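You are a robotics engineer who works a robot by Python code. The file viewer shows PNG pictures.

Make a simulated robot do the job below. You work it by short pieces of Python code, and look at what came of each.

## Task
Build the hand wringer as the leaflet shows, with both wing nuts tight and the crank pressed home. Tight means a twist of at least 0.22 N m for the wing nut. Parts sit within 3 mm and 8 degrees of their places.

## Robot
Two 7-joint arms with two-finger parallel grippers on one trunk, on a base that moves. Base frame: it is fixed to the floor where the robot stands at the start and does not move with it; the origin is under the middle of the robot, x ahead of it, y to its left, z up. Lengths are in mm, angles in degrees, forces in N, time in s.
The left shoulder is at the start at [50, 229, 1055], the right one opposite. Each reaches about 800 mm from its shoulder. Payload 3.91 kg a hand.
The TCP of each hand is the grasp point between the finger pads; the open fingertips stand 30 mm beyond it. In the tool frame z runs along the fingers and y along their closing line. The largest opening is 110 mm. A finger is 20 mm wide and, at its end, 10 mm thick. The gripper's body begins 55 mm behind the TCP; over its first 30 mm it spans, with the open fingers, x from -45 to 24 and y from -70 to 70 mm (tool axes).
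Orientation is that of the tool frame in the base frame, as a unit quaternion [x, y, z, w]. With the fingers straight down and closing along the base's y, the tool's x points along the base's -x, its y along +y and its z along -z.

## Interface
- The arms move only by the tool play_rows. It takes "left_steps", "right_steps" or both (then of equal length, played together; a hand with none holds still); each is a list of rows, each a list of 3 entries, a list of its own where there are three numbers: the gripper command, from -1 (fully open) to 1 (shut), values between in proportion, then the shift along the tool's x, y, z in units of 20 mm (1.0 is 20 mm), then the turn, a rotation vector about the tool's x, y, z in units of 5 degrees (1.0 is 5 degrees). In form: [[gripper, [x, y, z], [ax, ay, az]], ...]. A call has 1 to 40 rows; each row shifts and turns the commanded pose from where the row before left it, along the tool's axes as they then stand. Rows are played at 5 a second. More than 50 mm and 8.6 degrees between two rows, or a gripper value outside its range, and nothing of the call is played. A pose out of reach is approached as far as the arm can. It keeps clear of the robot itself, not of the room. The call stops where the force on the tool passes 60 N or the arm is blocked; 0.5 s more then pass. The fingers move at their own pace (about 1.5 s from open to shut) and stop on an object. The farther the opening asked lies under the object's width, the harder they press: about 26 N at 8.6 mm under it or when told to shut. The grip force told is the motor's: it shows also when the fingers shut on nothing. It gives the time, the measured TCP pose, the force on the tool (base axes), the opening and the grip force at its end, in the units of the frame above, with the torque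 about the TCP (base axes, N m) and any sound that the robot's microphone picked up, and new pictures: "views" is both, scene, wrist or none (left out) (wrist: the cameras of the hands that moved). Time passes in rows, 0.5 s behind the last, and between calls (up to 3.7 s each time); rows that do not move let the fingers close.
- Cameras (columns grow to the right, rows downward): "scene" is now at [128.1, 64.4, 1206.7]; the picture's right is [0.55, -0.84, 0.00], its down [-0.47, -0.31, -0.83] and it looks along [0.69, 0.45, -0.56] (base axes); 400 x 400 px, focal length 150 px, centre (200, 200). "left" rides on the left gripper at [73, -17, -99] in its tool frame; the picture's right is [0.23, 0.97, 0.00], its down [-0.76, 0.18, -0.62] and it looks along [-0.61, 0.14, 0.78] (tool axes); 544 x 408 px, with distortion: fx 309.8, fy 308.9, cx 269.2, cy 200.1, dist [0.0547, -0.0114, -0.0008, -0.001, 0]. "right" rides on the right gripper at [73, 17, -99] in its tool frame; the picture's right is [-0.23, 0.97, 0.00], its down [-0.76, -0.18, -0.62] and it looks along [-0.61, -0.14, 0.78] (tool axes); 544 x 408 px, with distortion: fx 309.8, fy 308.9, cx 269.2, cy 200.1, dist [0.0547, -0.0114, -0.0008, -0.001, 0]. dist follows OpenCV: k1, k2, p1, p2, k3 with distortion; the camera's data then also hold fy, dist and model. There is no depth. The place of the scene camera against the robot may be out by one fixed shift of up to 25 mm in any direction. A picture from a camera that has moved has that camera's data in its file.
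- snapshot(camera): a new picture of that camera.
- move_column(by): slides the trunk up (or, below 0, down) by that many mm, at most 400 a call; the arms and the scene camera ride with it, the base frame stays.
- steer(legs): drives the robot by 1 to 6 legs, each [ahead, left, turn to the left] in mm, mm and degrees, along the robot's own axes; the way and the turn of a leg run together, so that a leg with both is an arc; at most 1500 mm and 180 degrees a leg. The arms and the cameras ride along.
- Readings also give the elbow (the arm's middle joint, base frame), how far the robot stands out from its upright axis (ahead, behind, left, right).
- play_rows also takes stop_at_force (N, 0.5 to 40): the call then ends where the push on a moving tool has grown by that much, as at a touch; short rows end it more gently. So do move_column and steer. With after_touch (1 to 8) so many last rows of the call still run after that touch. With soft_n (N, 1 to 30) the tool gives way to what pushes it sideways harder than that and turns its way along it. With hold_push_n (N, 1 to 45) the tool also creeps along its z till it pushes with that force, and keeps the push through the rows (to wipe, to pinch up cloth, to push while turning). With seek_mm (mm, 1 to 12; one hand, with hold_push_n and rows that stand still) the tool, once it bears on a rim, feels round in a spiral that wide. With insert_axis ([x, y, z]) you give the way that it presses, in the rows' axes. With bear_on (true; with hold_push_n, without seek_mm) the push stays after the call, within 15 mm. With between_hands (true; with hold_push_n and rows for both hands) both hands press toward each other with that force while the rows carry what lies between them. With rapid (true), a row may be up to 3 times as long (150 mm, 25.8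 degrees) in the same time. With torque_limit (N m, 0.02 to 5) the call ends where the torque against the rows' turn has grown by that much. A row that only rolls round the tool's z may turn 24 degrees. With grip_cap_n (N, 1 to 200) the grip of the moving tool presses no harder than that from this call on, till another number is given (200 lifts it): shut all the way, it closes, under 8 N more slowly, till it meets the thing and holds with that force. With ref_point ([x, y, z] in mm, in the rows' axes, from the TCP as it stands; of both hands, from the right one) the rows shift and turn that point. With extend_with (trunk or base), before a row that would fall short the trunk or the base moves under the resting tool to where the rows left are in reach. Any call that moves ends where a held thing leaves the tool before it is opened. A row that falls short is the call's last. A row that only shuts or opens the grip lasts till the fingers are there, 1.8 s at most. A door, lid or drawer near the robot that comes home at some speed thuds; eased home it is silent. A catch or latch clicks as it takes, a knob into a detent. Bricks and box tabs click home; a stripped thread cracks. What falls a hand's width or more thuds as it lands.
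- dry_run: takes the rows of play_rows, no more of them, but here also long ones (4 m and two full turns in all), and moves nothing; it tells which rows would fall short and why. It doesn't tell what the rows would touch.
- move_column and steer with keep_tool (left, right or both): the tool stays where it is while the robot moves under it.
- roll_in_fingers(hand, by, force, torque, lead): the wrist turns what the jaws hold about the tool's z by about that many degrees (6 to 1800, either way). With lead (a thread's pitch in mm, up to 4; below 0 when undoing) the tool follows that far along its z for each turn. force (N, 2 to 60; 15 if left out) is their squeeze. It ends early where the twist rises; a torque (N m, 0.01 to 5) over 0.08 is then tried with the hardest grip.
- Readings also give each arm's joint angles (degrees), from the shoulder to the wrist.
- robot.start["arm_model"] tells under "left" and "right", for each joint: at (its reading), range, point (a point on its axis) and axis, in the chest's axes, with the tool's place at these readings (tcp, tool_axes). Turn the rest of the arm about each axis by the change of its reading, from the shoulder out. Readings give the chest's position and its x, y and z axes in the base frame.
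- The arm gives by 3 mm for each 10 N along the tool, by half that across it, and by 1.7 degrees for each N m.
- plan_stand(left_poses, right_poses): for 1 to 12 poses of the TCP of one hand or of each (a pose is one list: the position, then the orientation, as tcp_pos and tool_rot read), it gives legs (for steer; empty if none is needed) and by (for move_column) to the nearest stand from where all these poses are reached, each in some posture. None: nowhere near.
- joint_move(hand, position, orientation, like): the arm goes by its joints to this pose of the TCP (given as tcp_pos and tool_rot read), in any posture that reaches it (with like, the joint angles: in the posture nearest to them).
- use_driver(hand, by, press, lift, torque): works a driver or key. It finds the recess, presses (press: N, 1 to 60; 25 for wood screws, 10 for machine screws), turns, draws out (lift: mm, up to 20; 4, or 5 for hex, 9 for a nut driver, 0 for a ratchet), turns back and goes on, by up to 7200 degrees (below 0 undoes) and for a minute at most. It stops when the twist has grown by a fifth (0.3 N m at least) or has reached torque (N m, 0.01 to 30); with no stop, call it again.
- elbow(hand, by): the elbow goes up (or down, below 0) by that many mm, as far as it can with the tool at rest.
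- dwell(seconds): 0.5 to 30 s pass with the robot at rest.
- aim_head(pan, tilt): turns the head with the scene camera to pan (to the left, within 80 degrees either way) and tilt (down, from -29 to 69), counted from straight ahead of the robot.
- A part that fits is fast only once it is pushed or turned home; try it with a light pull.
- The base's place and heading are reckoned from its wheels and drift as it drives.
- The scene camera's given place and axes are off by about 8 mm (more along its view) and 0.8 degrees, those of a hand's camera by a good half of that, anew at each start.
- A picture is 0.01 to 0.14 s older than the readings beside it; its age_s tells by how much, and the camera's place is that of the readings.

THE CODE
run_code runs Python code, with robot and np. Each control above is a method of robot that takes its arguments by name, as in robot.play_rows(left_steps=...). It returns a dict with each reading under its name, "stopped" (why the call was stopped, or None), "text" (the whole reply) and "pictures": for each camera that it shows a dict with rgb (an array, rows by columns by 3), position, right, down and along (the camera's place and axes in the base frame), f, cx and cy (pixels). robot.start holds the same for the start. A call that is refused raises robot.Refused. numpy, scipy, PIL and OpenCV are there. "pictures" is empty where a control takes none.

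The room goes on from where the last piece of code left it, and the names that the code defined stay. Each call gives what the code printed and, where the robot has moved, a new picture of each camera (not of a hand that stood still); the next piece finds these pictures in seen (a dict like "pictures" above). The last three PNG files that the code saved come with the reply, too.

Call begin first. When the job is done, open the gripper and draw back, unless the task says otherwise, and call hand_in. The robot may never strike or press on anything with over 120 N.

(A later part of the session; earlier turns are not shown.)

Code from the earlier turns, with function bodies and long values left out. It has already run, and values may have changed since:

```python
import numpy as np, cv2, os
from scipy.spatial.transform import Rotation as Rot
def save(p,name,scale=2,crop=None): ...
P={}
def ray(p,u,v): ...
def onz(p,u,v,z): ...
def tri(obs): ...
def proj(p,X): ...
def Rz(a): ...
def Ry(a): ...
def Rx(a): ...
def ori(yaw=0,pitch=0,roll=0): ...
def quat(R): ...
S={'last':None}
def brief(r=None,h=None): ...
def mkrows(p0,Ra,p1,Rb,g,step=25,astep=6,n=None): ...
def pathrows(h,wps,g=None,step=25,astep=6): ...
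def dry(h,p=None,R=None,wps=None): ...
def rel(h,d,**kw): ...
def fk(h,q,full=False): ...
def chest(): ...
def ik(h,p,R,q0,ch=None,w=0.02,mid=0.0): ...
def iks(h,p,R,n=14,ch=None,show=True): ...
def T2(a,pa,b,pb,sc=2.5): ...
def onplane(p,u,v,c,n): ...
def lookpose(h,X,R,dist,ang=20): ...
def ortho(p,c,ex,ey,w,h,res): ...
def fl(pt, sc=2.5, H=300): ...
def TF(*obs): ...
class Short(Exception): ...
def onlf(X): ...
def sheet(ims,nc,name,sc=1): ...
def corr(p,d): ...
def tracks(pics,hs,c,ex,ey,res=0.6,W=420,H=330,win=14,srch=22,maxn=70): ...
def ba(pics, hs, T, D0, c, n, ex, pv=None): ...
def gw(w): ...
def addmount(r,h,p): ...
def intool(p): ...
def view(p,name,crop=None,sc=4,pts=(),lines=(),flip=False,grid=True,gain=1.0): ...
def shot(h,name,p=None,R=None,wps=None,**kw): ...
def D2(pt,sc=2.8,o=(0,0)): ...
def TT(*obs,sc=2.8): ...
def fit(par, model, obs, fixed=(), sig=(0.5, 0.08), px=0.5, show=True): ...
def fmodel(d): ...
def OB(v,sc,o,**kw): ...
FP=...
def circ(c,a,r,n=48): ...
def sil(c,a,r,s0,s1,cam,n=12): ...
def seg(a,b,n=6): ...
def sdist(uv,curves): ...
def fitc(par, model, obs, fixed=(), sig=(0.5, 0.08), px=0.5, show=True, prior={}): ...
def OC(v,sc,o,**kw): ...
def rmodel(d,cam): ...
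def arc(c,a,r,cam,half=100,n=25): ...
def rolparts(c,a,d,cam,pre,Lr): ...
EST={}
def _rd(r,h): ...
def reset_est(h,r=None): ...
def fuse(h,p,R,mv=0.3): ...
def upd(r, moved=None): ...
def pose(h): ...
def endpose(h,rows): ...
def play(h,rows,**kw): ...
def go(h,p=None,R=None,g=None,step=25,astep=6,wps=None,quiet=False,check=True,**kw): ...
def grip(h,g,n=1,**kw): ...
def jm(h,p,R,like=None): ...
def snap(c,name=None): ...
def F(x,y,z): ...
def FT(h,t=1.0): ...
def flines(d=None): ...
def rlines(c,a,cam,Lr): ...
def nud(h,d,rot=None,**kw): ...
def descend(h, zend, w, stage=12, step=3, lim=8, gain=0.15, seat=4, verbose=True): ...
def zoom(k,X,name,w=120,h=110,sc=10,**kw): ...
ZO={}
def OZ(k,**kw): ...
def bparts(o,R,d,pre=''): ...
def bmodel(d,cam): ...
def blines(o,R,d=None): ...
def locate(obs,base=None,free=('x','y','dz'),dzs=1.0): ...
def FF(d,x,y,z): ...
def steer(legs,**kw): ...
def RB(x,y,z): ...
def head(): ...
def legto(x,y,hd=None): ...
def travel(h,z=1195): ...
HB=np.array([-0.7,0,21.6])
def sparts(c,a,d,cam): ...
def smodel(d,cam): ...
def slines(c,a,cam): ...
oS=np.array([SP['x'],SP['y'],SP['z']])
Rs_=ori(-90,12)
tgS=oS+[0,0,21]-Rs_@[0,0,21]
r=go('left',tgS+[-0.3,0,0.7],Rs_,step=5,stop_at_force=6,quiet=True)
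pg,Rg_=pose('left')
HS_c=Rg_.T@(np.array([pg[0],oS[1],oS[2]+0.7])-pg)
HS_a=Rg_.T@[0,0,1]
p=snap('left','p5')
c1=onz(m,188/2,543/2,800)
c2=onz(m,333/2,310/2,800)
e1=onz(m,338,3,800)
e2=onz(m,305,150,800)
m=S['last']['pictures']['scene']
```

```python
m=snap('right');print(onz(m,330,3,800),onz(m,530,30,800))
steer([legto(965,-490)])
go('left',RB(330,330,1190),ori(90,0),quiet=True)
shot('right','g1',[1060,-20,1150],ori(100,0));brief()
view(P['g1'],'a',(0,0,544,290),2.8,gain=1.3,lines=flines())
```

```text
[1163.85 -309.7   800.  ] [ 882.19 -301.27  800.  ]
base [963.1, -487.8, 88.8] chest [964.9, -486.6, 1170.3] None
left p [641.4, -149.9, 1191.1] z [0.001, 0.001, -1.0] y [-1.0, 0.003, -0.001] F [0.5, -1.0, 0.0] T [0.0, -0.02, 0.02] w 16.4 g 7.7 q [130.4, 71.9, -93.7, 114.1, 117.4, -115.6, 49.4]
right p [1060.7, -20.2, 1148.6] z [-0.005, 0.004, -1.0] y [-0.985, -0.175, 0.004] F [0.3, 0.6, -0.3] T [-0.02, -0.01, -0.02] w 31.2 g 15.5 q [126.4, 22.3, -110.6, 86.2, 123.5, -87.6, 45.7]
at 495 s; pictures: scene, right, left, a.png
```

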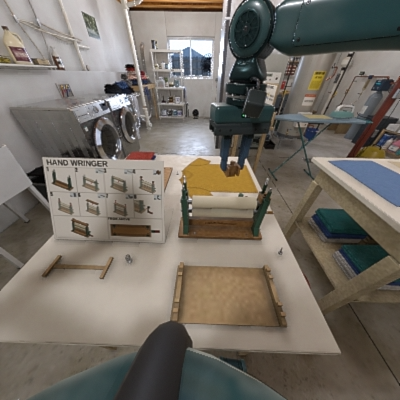

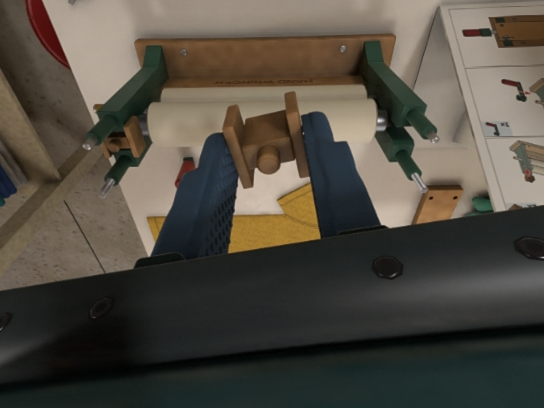

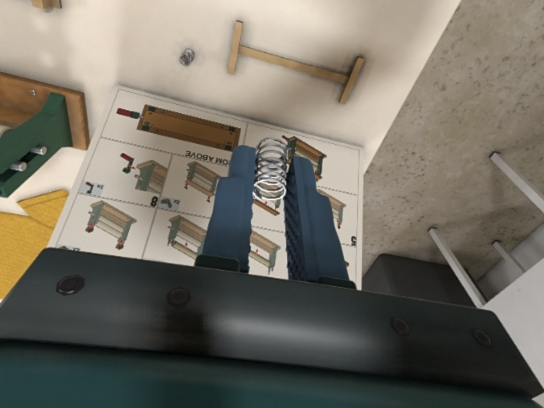

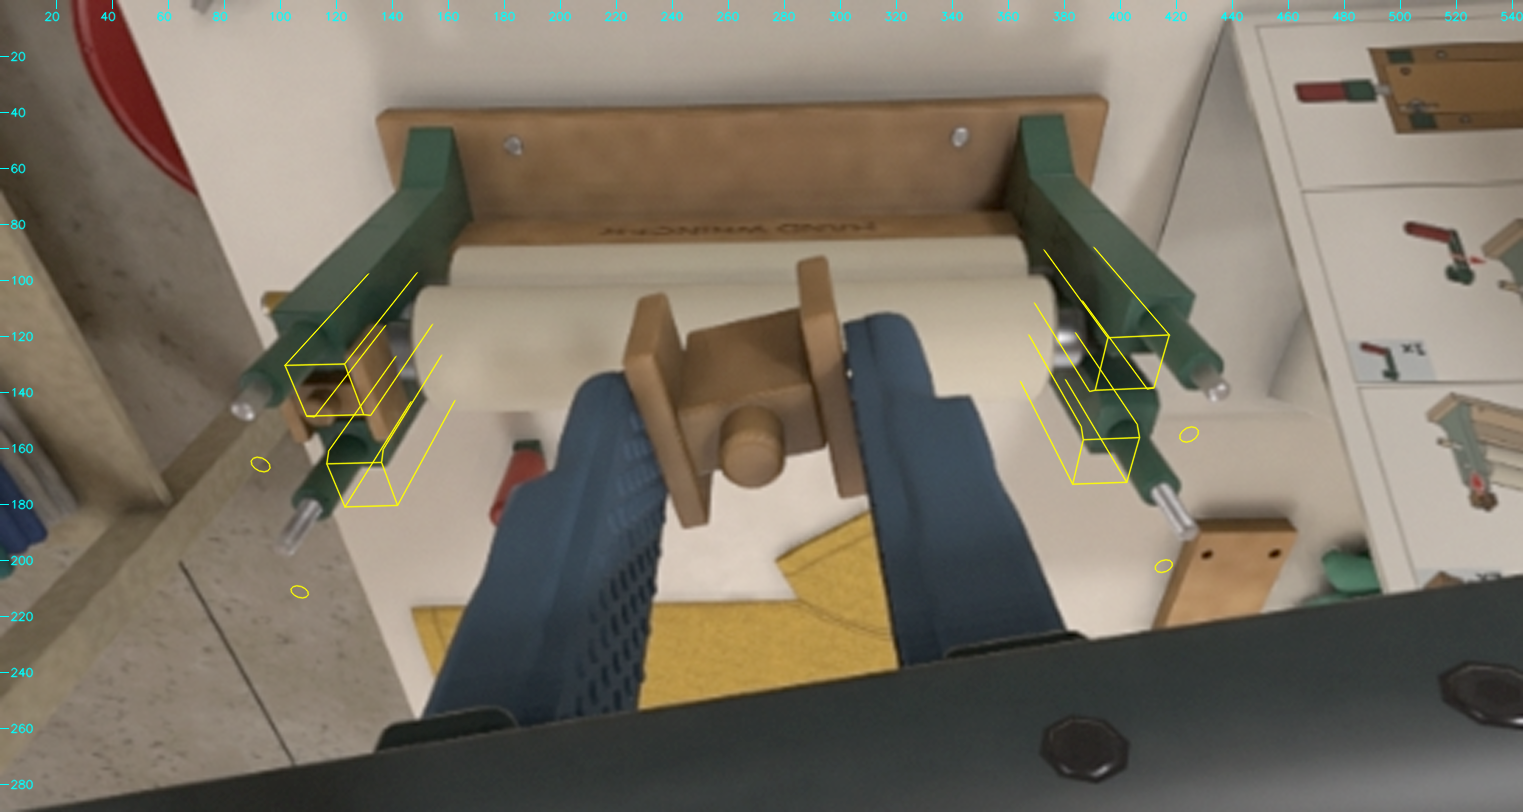

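```python
FP0=dict(FP)
obs=OC('g1',2.8,(0,0),RFtip=(241,410),RBtip=(286,548),LFtip=(1217,392),LBtip=(1189,531),RFscrew=(513,146),LFscrew=(960,137),RFotop=(274,315),LFotop=(1195,295),LBitop=(1089,451))
FP=locate(obs,free=('x','y','yaw','dz'),dzs=0.5)
Ru=ori(90+FP['yaw'],0)
def blockover(d,sx,z): return FF(d,sx*FP['sx'],0,z)-Ru@[HB[0],HB[1],0]
go('right',wps=[(blockover(FP,-1,1110),Ru)],quiet=True)
r=go('right',blockover(FP,-1,1036),Ru,step=8,stop_at_force=4,quiet=True)
upd(robot.dwell(seconds=0.5));p=snap('right','g2');brief(h='right')
zoom('g2',F(-FP['sx'],0,990),'a',w=160,h=220,sc=5.5,lines=flines(),gain=1.4)
zoom('g2',F(-FP['sx'],0,990),'b',w=160,h=220,sc=5.5,gain=1.4)
```

```text
x=1070.25(0.18), y=50.13(0.21), dz=0.85(0.30), yaw=-1.80(0.08)
rms px 0.61 [('g1', 'RFtip', [1.7, 0.5])]
right p [936.1, 52.8, 1037.0] z [0.001, 0.004, -1.0] y [-0.999, 0.034, -0.001] F [0.0, -0.6, 0.5] T [0.02, 0.0, 0.0] w 31.2 g 15.6 q [109.3, -5.2, -115.7, 54.0, 121.8, -80.7, 52.7]
at 501 s; pictures: scene, right, a.png, b.png
```

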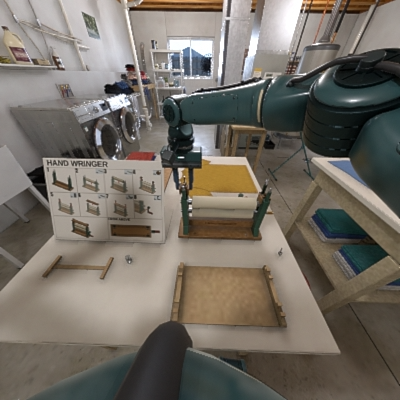

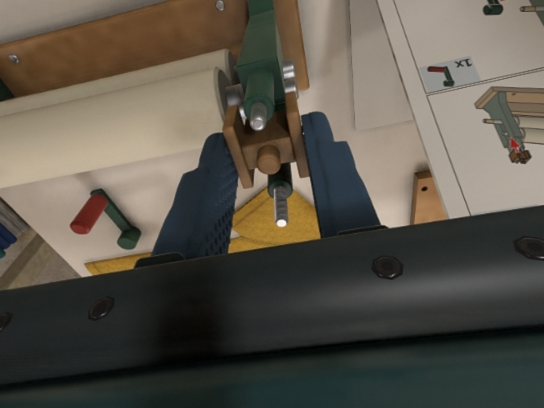

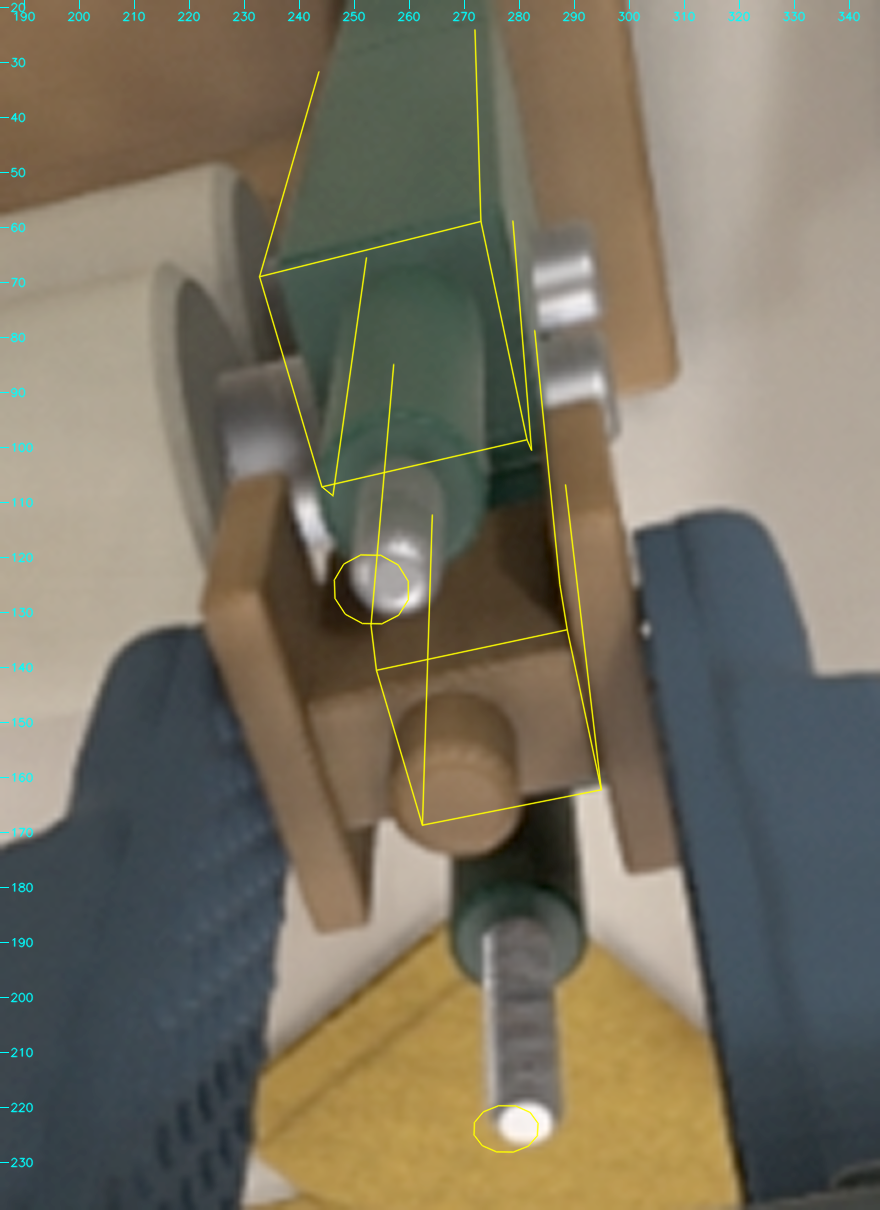

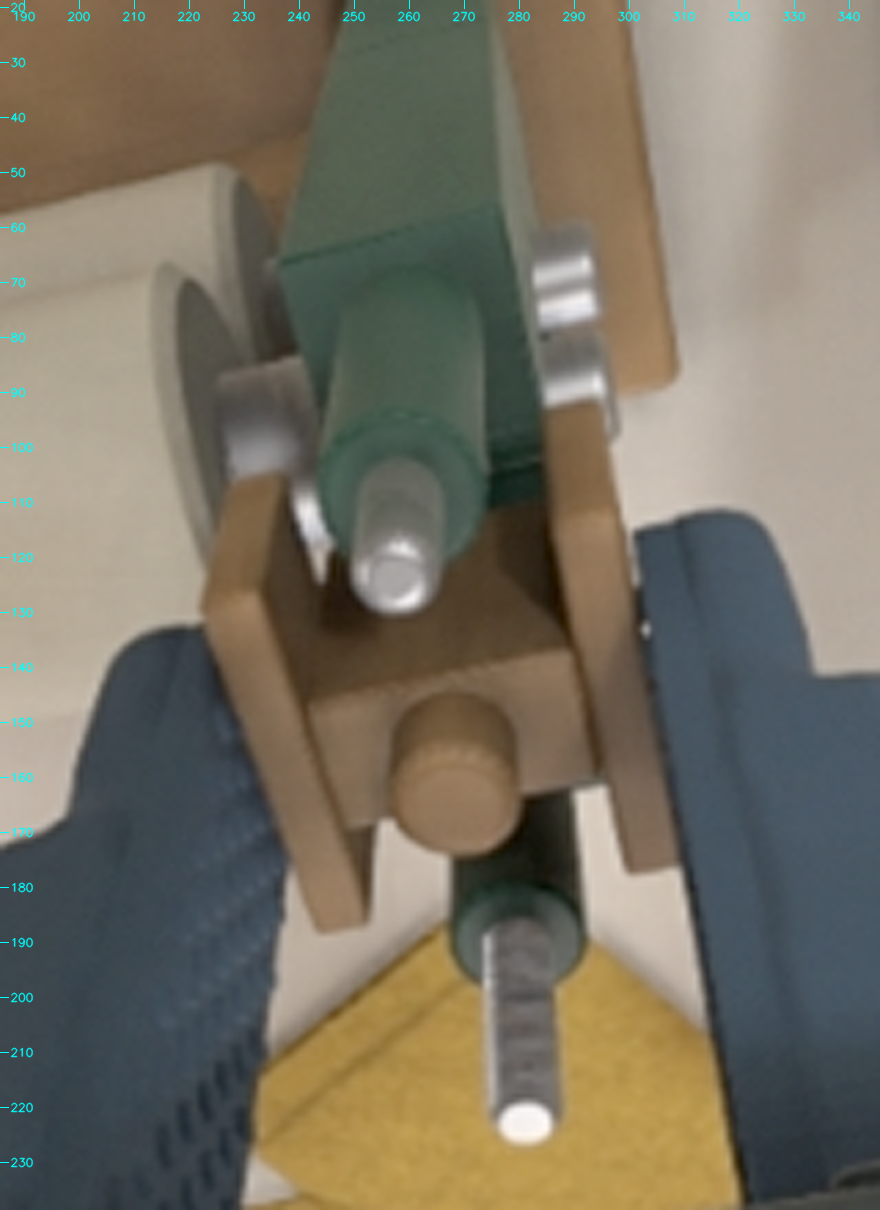

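```python
FL=locate(OZ('g2',LFitop=(277,262),LFotop=(499,204),LFtip=(394,578),LBtip=(525,1123)),dzs=0.5)
dlt=blockover(FL,-1,1036)-pose('right')[0];dlt[2]=0;print(dlt);nud('right',dlt)
ok=descend('right',1008,0,stage=5,step=1.2,lim=6,seat=3);print(ok)
if ok is False: print(descend('right',1000,0,stage=1.3,step=0.7,lim=6,seat=2.5))
p=snap('right','g3');zoom('g3',pose('right')[0]-[0,0,30],'a',w=160,h=200,sc=6,gain=1.4)
```

```text
x=1068.46(0.12), y=49.37(0.20), dz=1.34(0.38)
rms px 0.29 []
[-0.73 -0.2   0.  ]
[ 935.49   53.14 1031.84] F [0.4 0.2 0.3] T [ 0.03 -0.01  0.  ] 
[ 935.53   53.16 1026.75] F [-0.2 -1.1  0.3] T [-0.01 -0.01  0.01] 
[ 935.6    53.58 1021.58] F [ 0.  -0.9  0. ] T [-0.01  0.03 -0.03] 
[ 935.46   53.62 1016.82] F [-0.1 -0.2 -1. ] T [0.   0.02 0.04] 
[ 935.37   53.91 1012.  ] F [-0.5  0.4 -0.2] T [ 0.    0.03 -0.04] 
[ 935.33   53.8  1007.89] F [ 0.7 -0.1 -0.1] T [-0.01  0.02 -0.02] 
False
[ 935.34   53.99 1006.66] F [0.1 0.  0.5] T [0.03 0.03 0.02] 
[ 935.36   54.18 1005.19] F [-0.3  0.1 -1.1] T [-0.03 -0.01 -0.02] 
[ 935.44   54.14 1003.86] F [-0.2  0.8 -0.7] T [-0.02  0.02  0.01] 
[ 935.51   54.12 1002.68] F [-0.5  1.1  2.2] T [ 0.02  0.03 -0.01] 
[ 935.51   54.12 1001.38] F [-0.6  0.6  4.4] T [0.01 0.   0.  ] 
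True
at 519 s; pictures: scene, right, a.png
```

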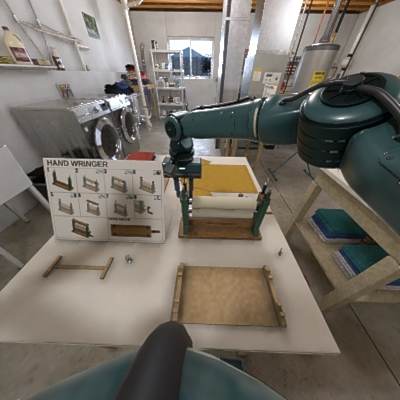

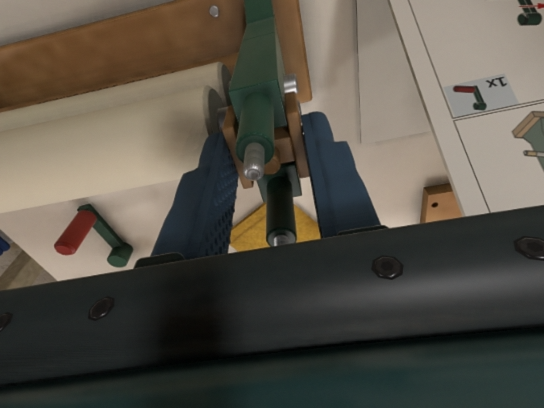

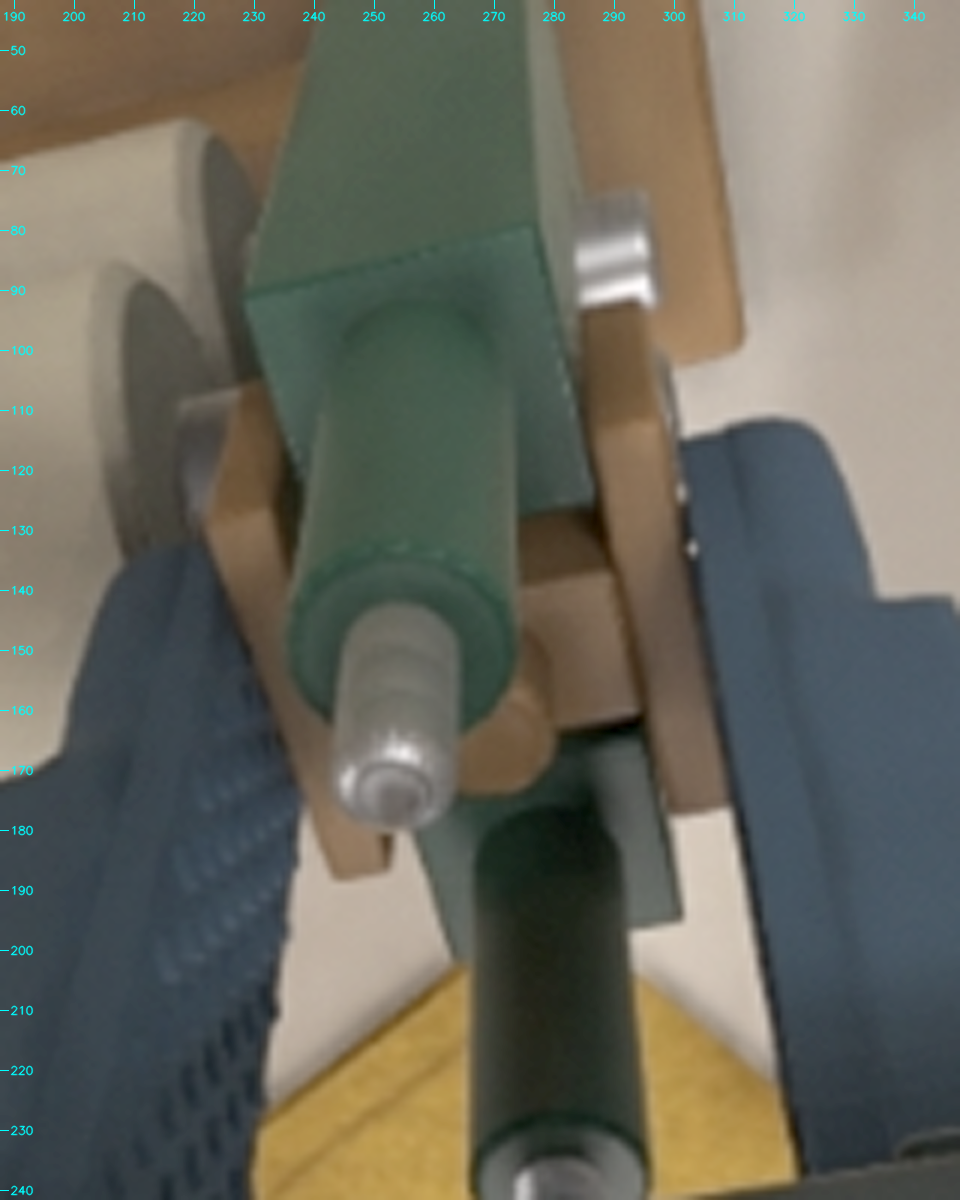

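```python
grip('right',gw(42),3)
rel('right',[0,0,95],step=12,quiet=True)
R=ori(178,42);ppR=lookpose('right',F(-134,0,1000),R,275,ang=24);print(ppR)
shot('right','g4',wps=[([1040,30,1110],ori(130,10)),(ppR,R)],g=-1);brief(h='right')
Rsp=ori(90+FP['yaw'],12)
def springover(X,h): return np.array(X,float)+[0,0,h]-Rsp@HS_c
peg=FF(FL,-FP['sx'],0,991.5)
shot('left','g5',wps=[([800,-60,1150],ori(90,8)),(springover(peg,62),Rsp)]);brief(h='left')
zoom('g4',peg,'a',w=120,h=130,sc=8,gain=1.4,lines=blines(FF(FL,-FP['sx'],0,983),Rz(FP['yaw'])))
zoom('g5',peg+[0,0,20],'b',w=160,h=200,sc=6,gain=1.4,lines=flines(FL))
```

```text
[1064.57   33.71 1087.17]
right p [1064.3, 32.4, 1085.8] z [-0.669, 0.018, -0.743] y [-0.031, -1.0, 0.003] F [0.5, -0.4, -0.1] T [0.01, -0.02, -0.01] w 110.1 g 0.1 q [98.0, 40.3, -91.2, 85.7, 126.7, -65.1, -49.8]
left p [935.6, 50.7, 1096.6] z [0.003, 0.203, -0.979] y [-0.999, 0.032, 0.003] F [0.6, 0.6, 0.9] T [-0.04, -0.01, -0.01] w 16.4 g 7.6 q [110.0, 15.7, -99.8, 78.3, 99.3, -84.5, 61.0]
at 531 s; pictures: scene, right, left, a.png, b.png
```

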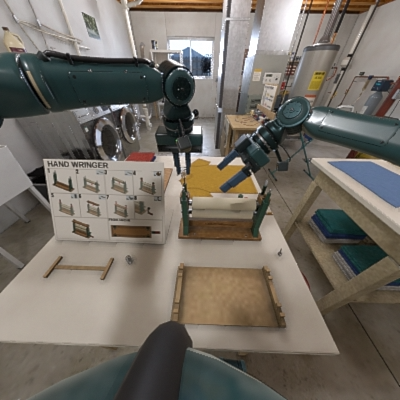

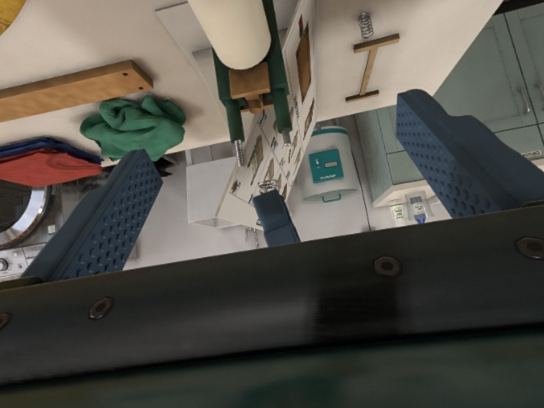

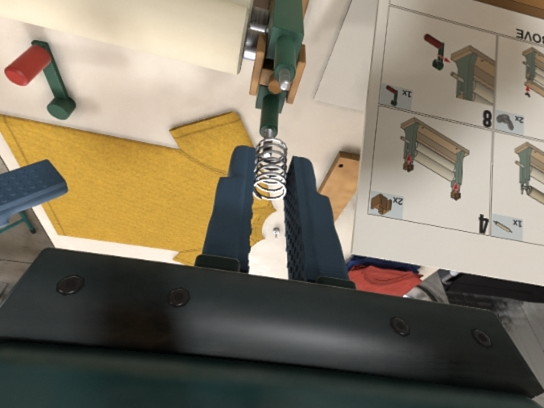

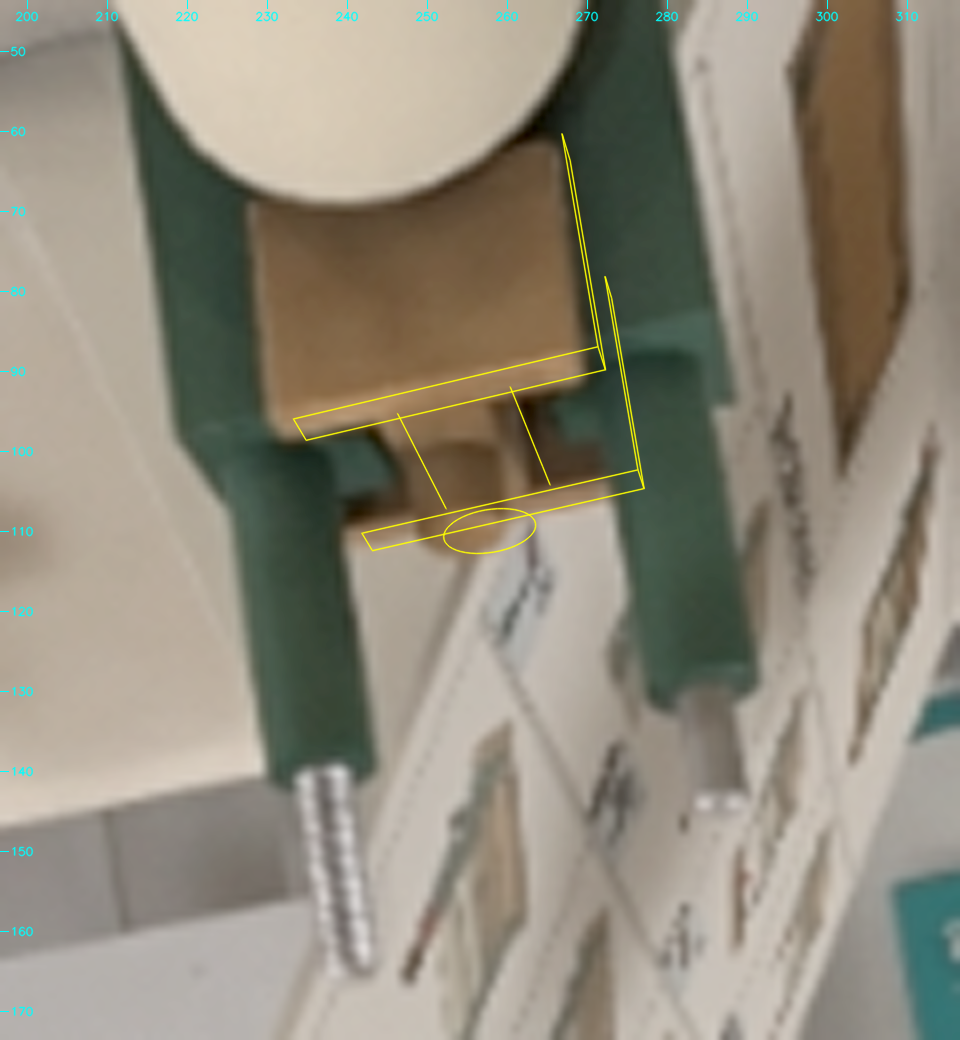

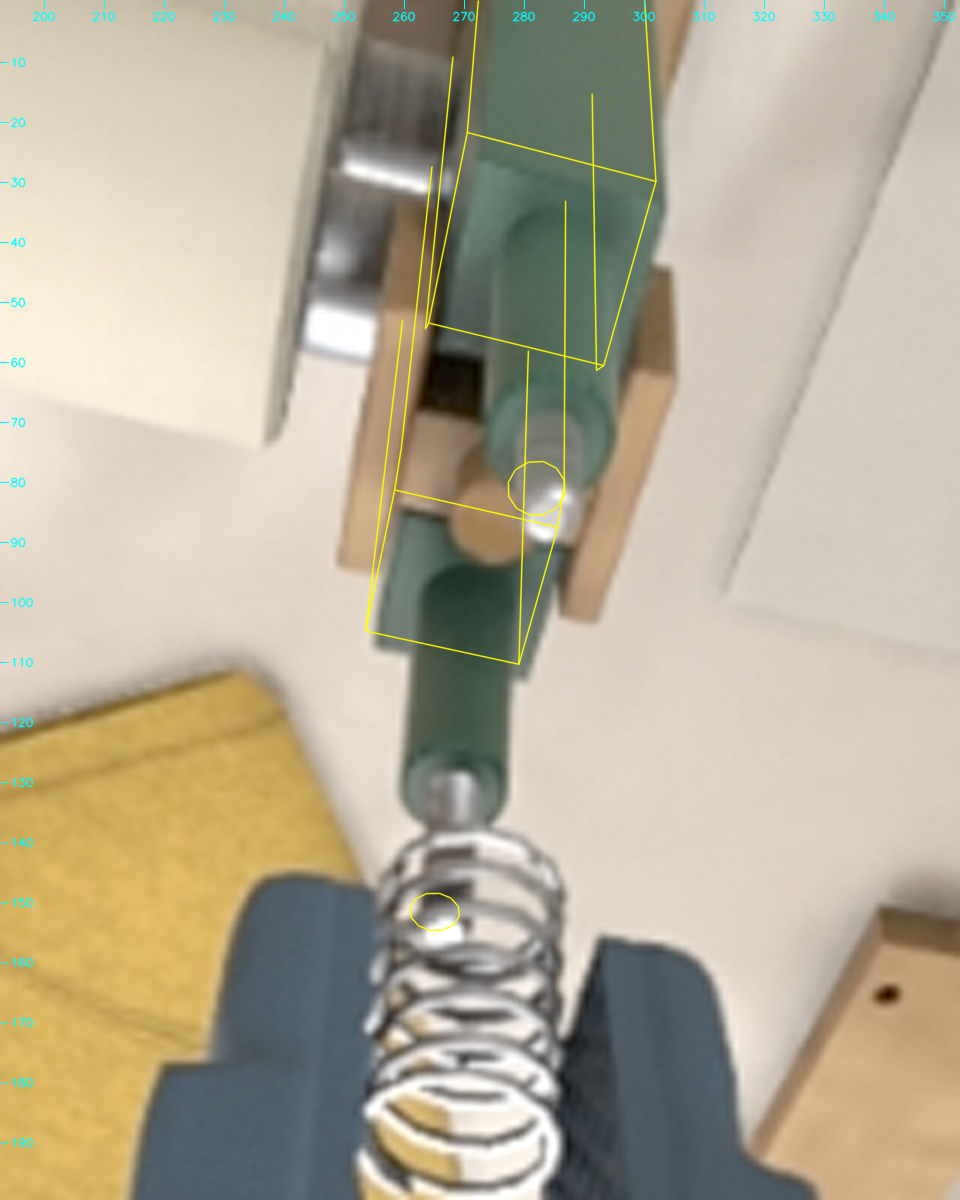

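```python
FLl=locate(OZ('g5',LFitop=(477,159),LFotop=(665,207),LBitop=(374,647),LBotop=(526,680),LFtip=(549,517),LBtip=(440,931)),base=FL,dzs=0.7)
peg=FF(FLl,-FP['sx'],0,991.5);print(peg,onz(P['g5'],*D2((494,528),*ZO['g5']),peg[2]))
r=go('left',springover(peg,4),Rsp,step=6,stop_at_force=4,quiet=True)
upd(robot.dwell(seconds=0.5));snap('left','g6');snap('right','g7')
zoom('g7',peg,'a',w=90,h=100,sc=11,gain=1.4)
zoom('g6',peg+[0,0,10],'b',w=120,h=140,sc=8,gain=1.4,lines=flines(FLl))
```

```text
x=1067.03(0.15), y=51.49(0.31), dz=1.50(0.52)
rms px 0.29 []
[933.62  55.69 993.  ] [933.97  58.24 993.  ]
at 534 s; pictures: scene, left, a.png, b.png
```

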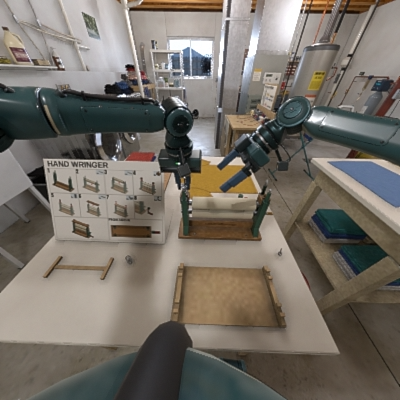

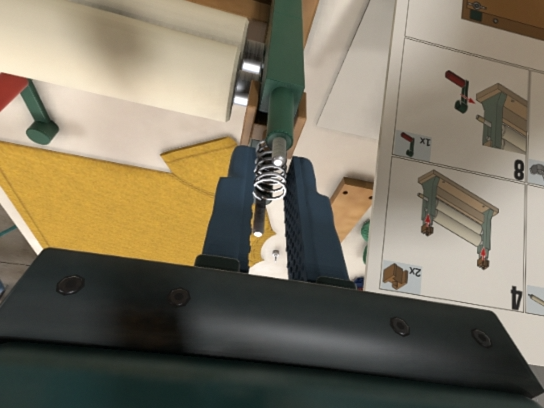

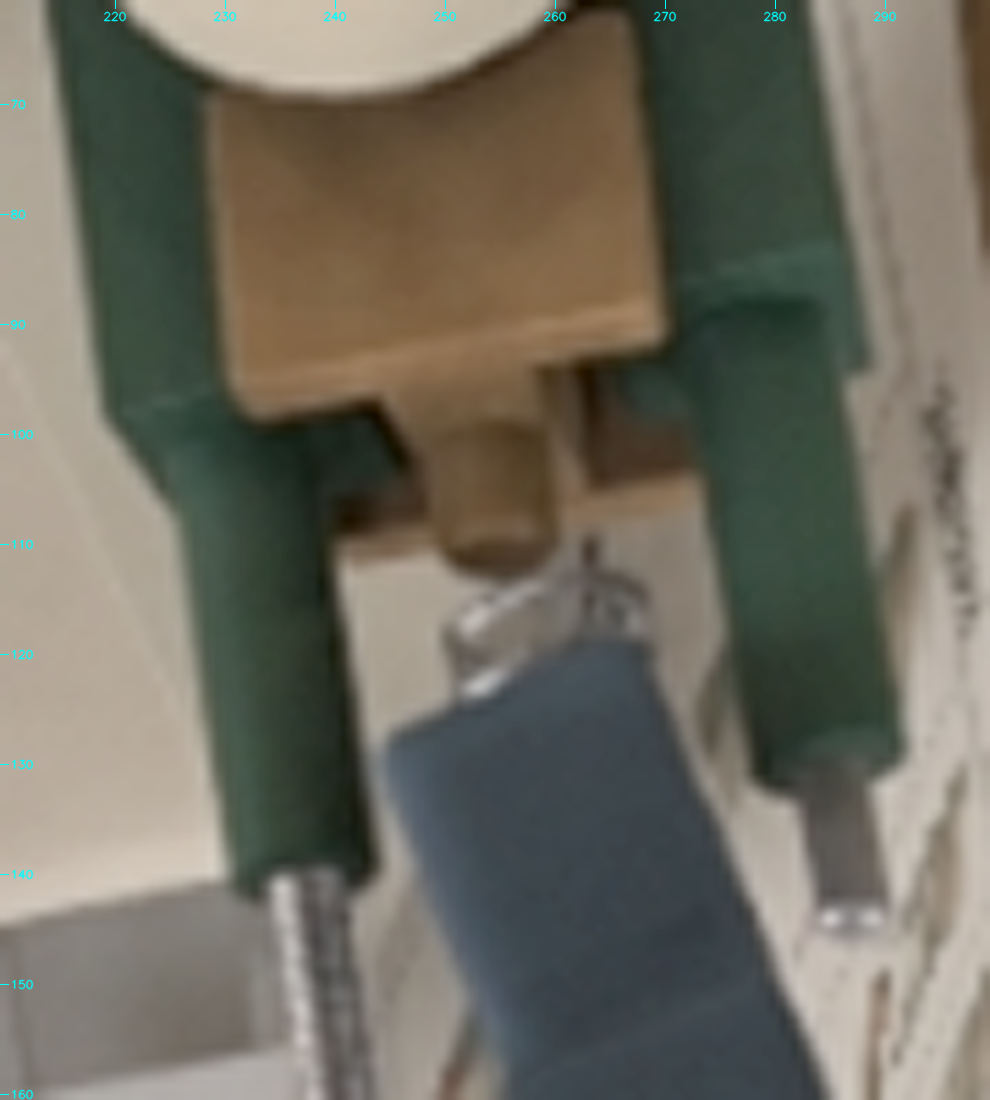

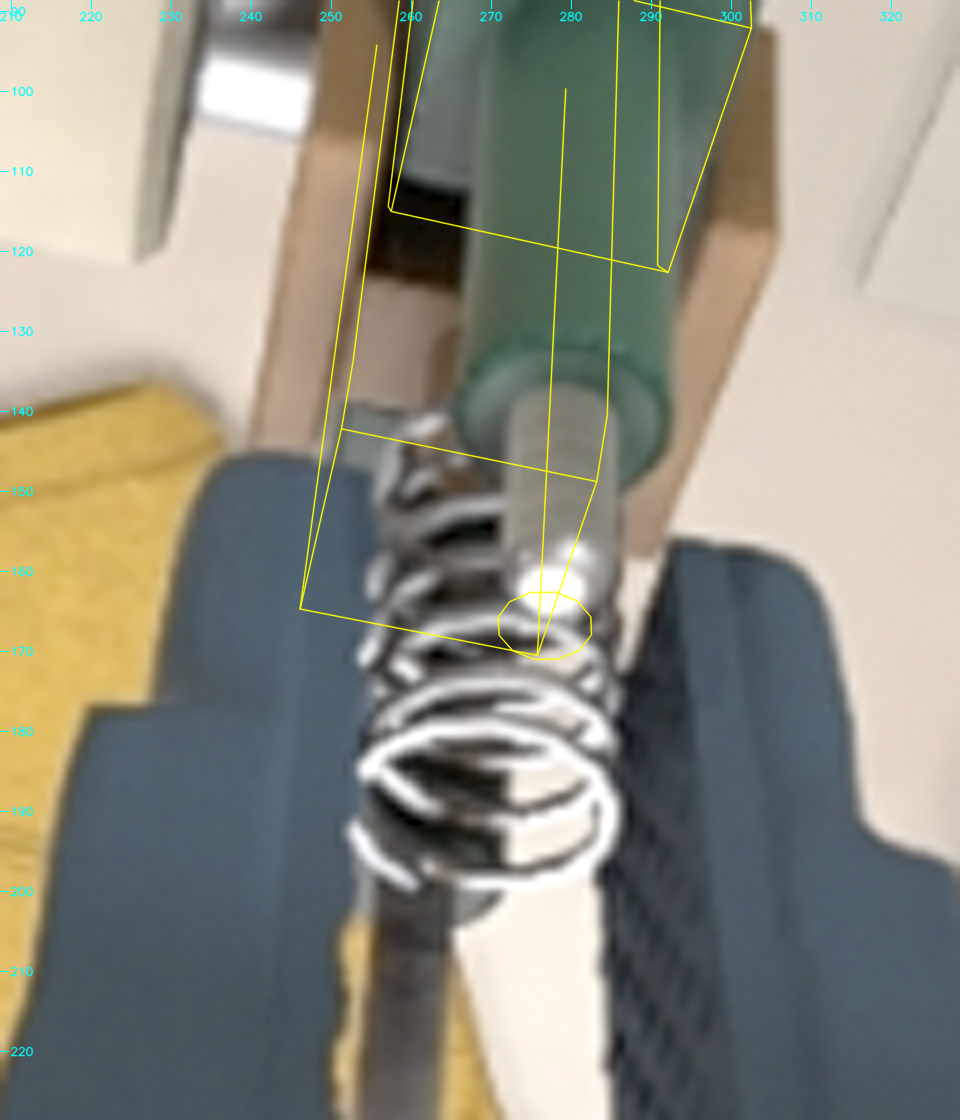

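```python
nud('left',[0.4,2.9,-1.5]);upd(robot.dwell(seconds=0.5));snap('right','g7')
zoom('g7',peg,'a',w=90,h=100,sc=11,gain=1.4)
```

```text
at 536 s; pictures: scene, left, a.png
```

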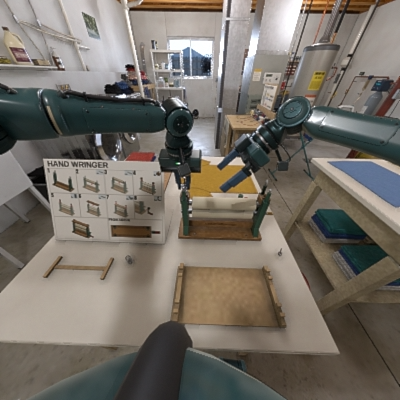

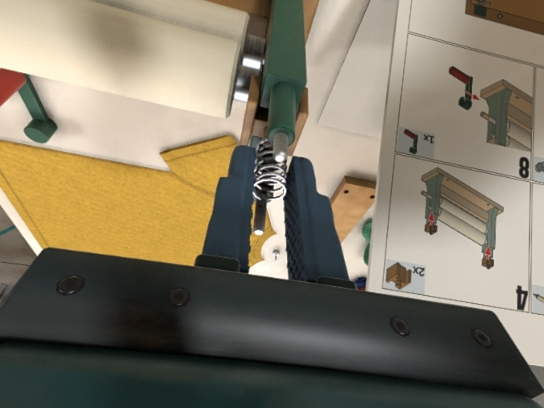

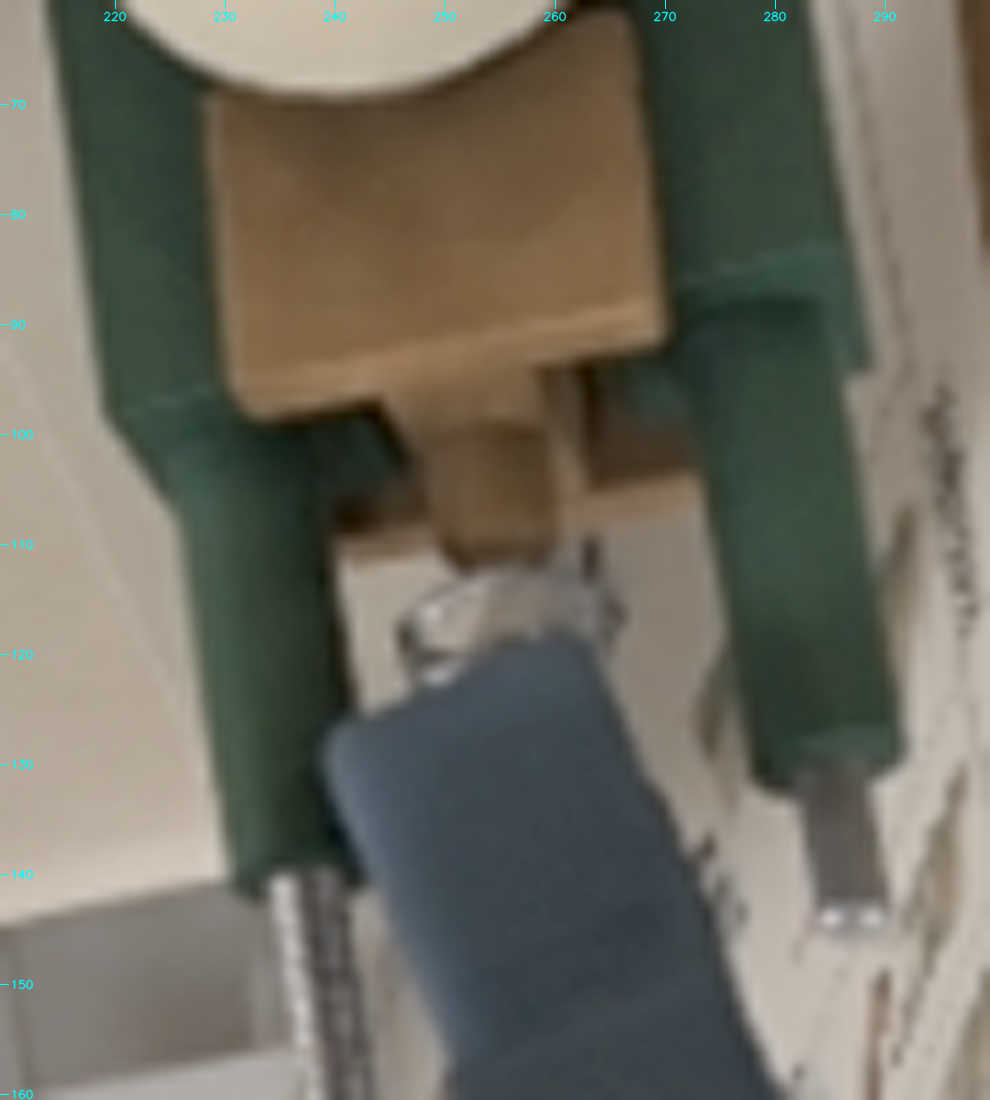

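```python
z0=pose('left')[0][2];print(FT('left'))
ok=descend('left',z0-9,0,stage=3,step=1,lim=4,seat=2);print(ok)
if ok is False:
    nud('left',[0,-0.8,0])
    print(descend('left',z0-16,0,stage=1.2,step=0.6,lim=4,seat=1.6))
snap('right','g7');zoom('g7',peg,'a',w=90,h=100,sc=11,gain=1.4);print(z0-pose('left')[0][2])
```

```text
(array([-0.3, -0.9, -1.4]), array([-0.02,  0.01,  0.  ]))
[ 933.78   52.59 1035.42] F [ 0.  -0.2 -0.3] T [-0.01  0.01  0.02] 
[ 936.69   51.73 1031.39] F [ 0.4 -0.6  0. ] T [-0.02 -0.03  0.04] 
[ 935.25   53.97 1030.41] F [-0.2 -0.2 -0.2] T [0.01 0.   0.03] 
[ 934.51   53.22 1028.69] F [-0.3  0.  -0.1] T [-0.08 -0.01  0.  ] 
False
[ 934.48   52.38 1027.35] F [0.7 0.2 0.3] T [ 0.   -0.01  0.01] 
[ 934.53   52.28 1026.18] F [ 0.2 -0.1 -0.1] T [ 0.   -0.01 -0.01] 
[ 934.57   52.16 1025.16] F [-0.3  0.4  1.9] T [-0.03  0.    0.01] 
True
13.09774358542677
at 547 s; pictures: scene, left, a.png
```

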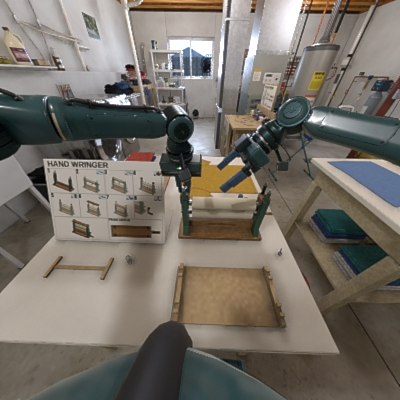

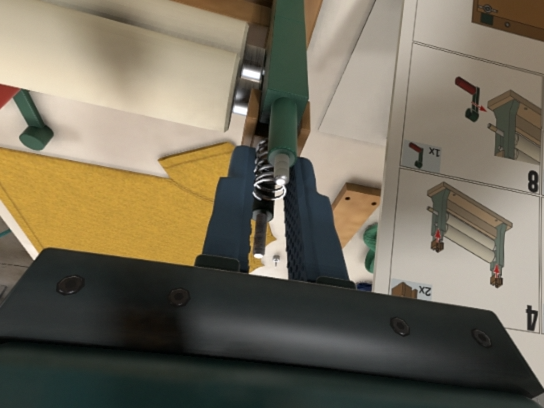

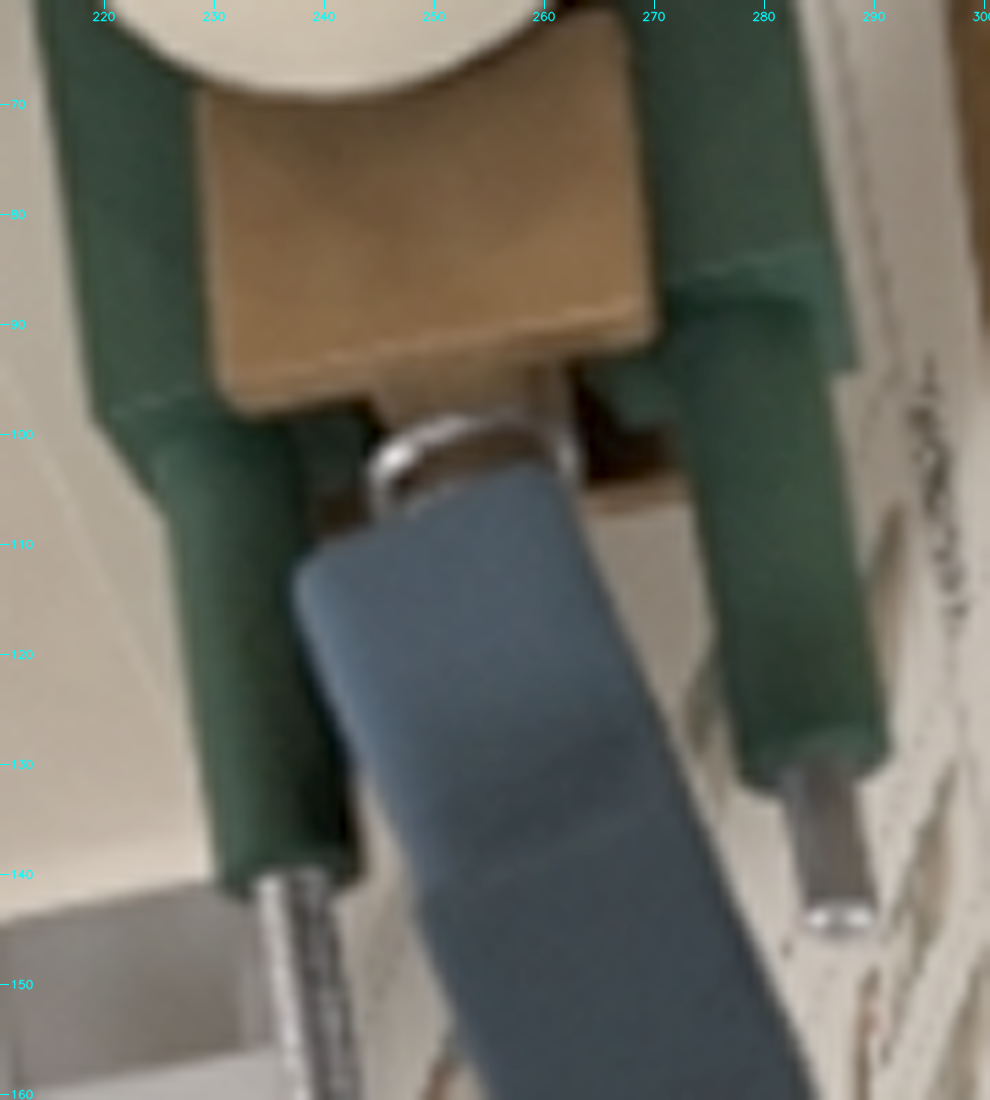

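```python
def fuse(h,p,R,mv=None):
    mv=mv or (0.9 if h=='left' else 0.5)
    E=EST[h];dp=p-E['p'];dr=Rot.from_matrix(R@E['R'].T).as_rotvec()
    if np.linalg.norm(dp)>4.5 or np.degrees(np.linalg.norm(dr))>0.9: E['v']+=4
    K=E['v']/(E['v']+mv);E['p']=E['p']+K*dp;E['R']=Rot.from_rotvec(K*dr).as_matrix()@E['R'];E['v']*=1-K
    return dp
nud('left',[0,-1.3,0.4]);print(FT('left'))
grip('left',gw(28),4)
rel('left',[0,0,70],step=8,quiet=True)
snap('right','g8');snap('left','g9')
zoom('g8',peg,'a',w=90,h=100,sc=11,gain=1.4);zoom('g9',peg+[0,0,10],'b',w=120,h=140,sc=8,gain=1.4)
```

```text
(array([ 1.4, -0.8,  2.3]), array([0.02, 0.01, 0.01]))
at 552 s; pictures: scene, left, a.png, b.png
```

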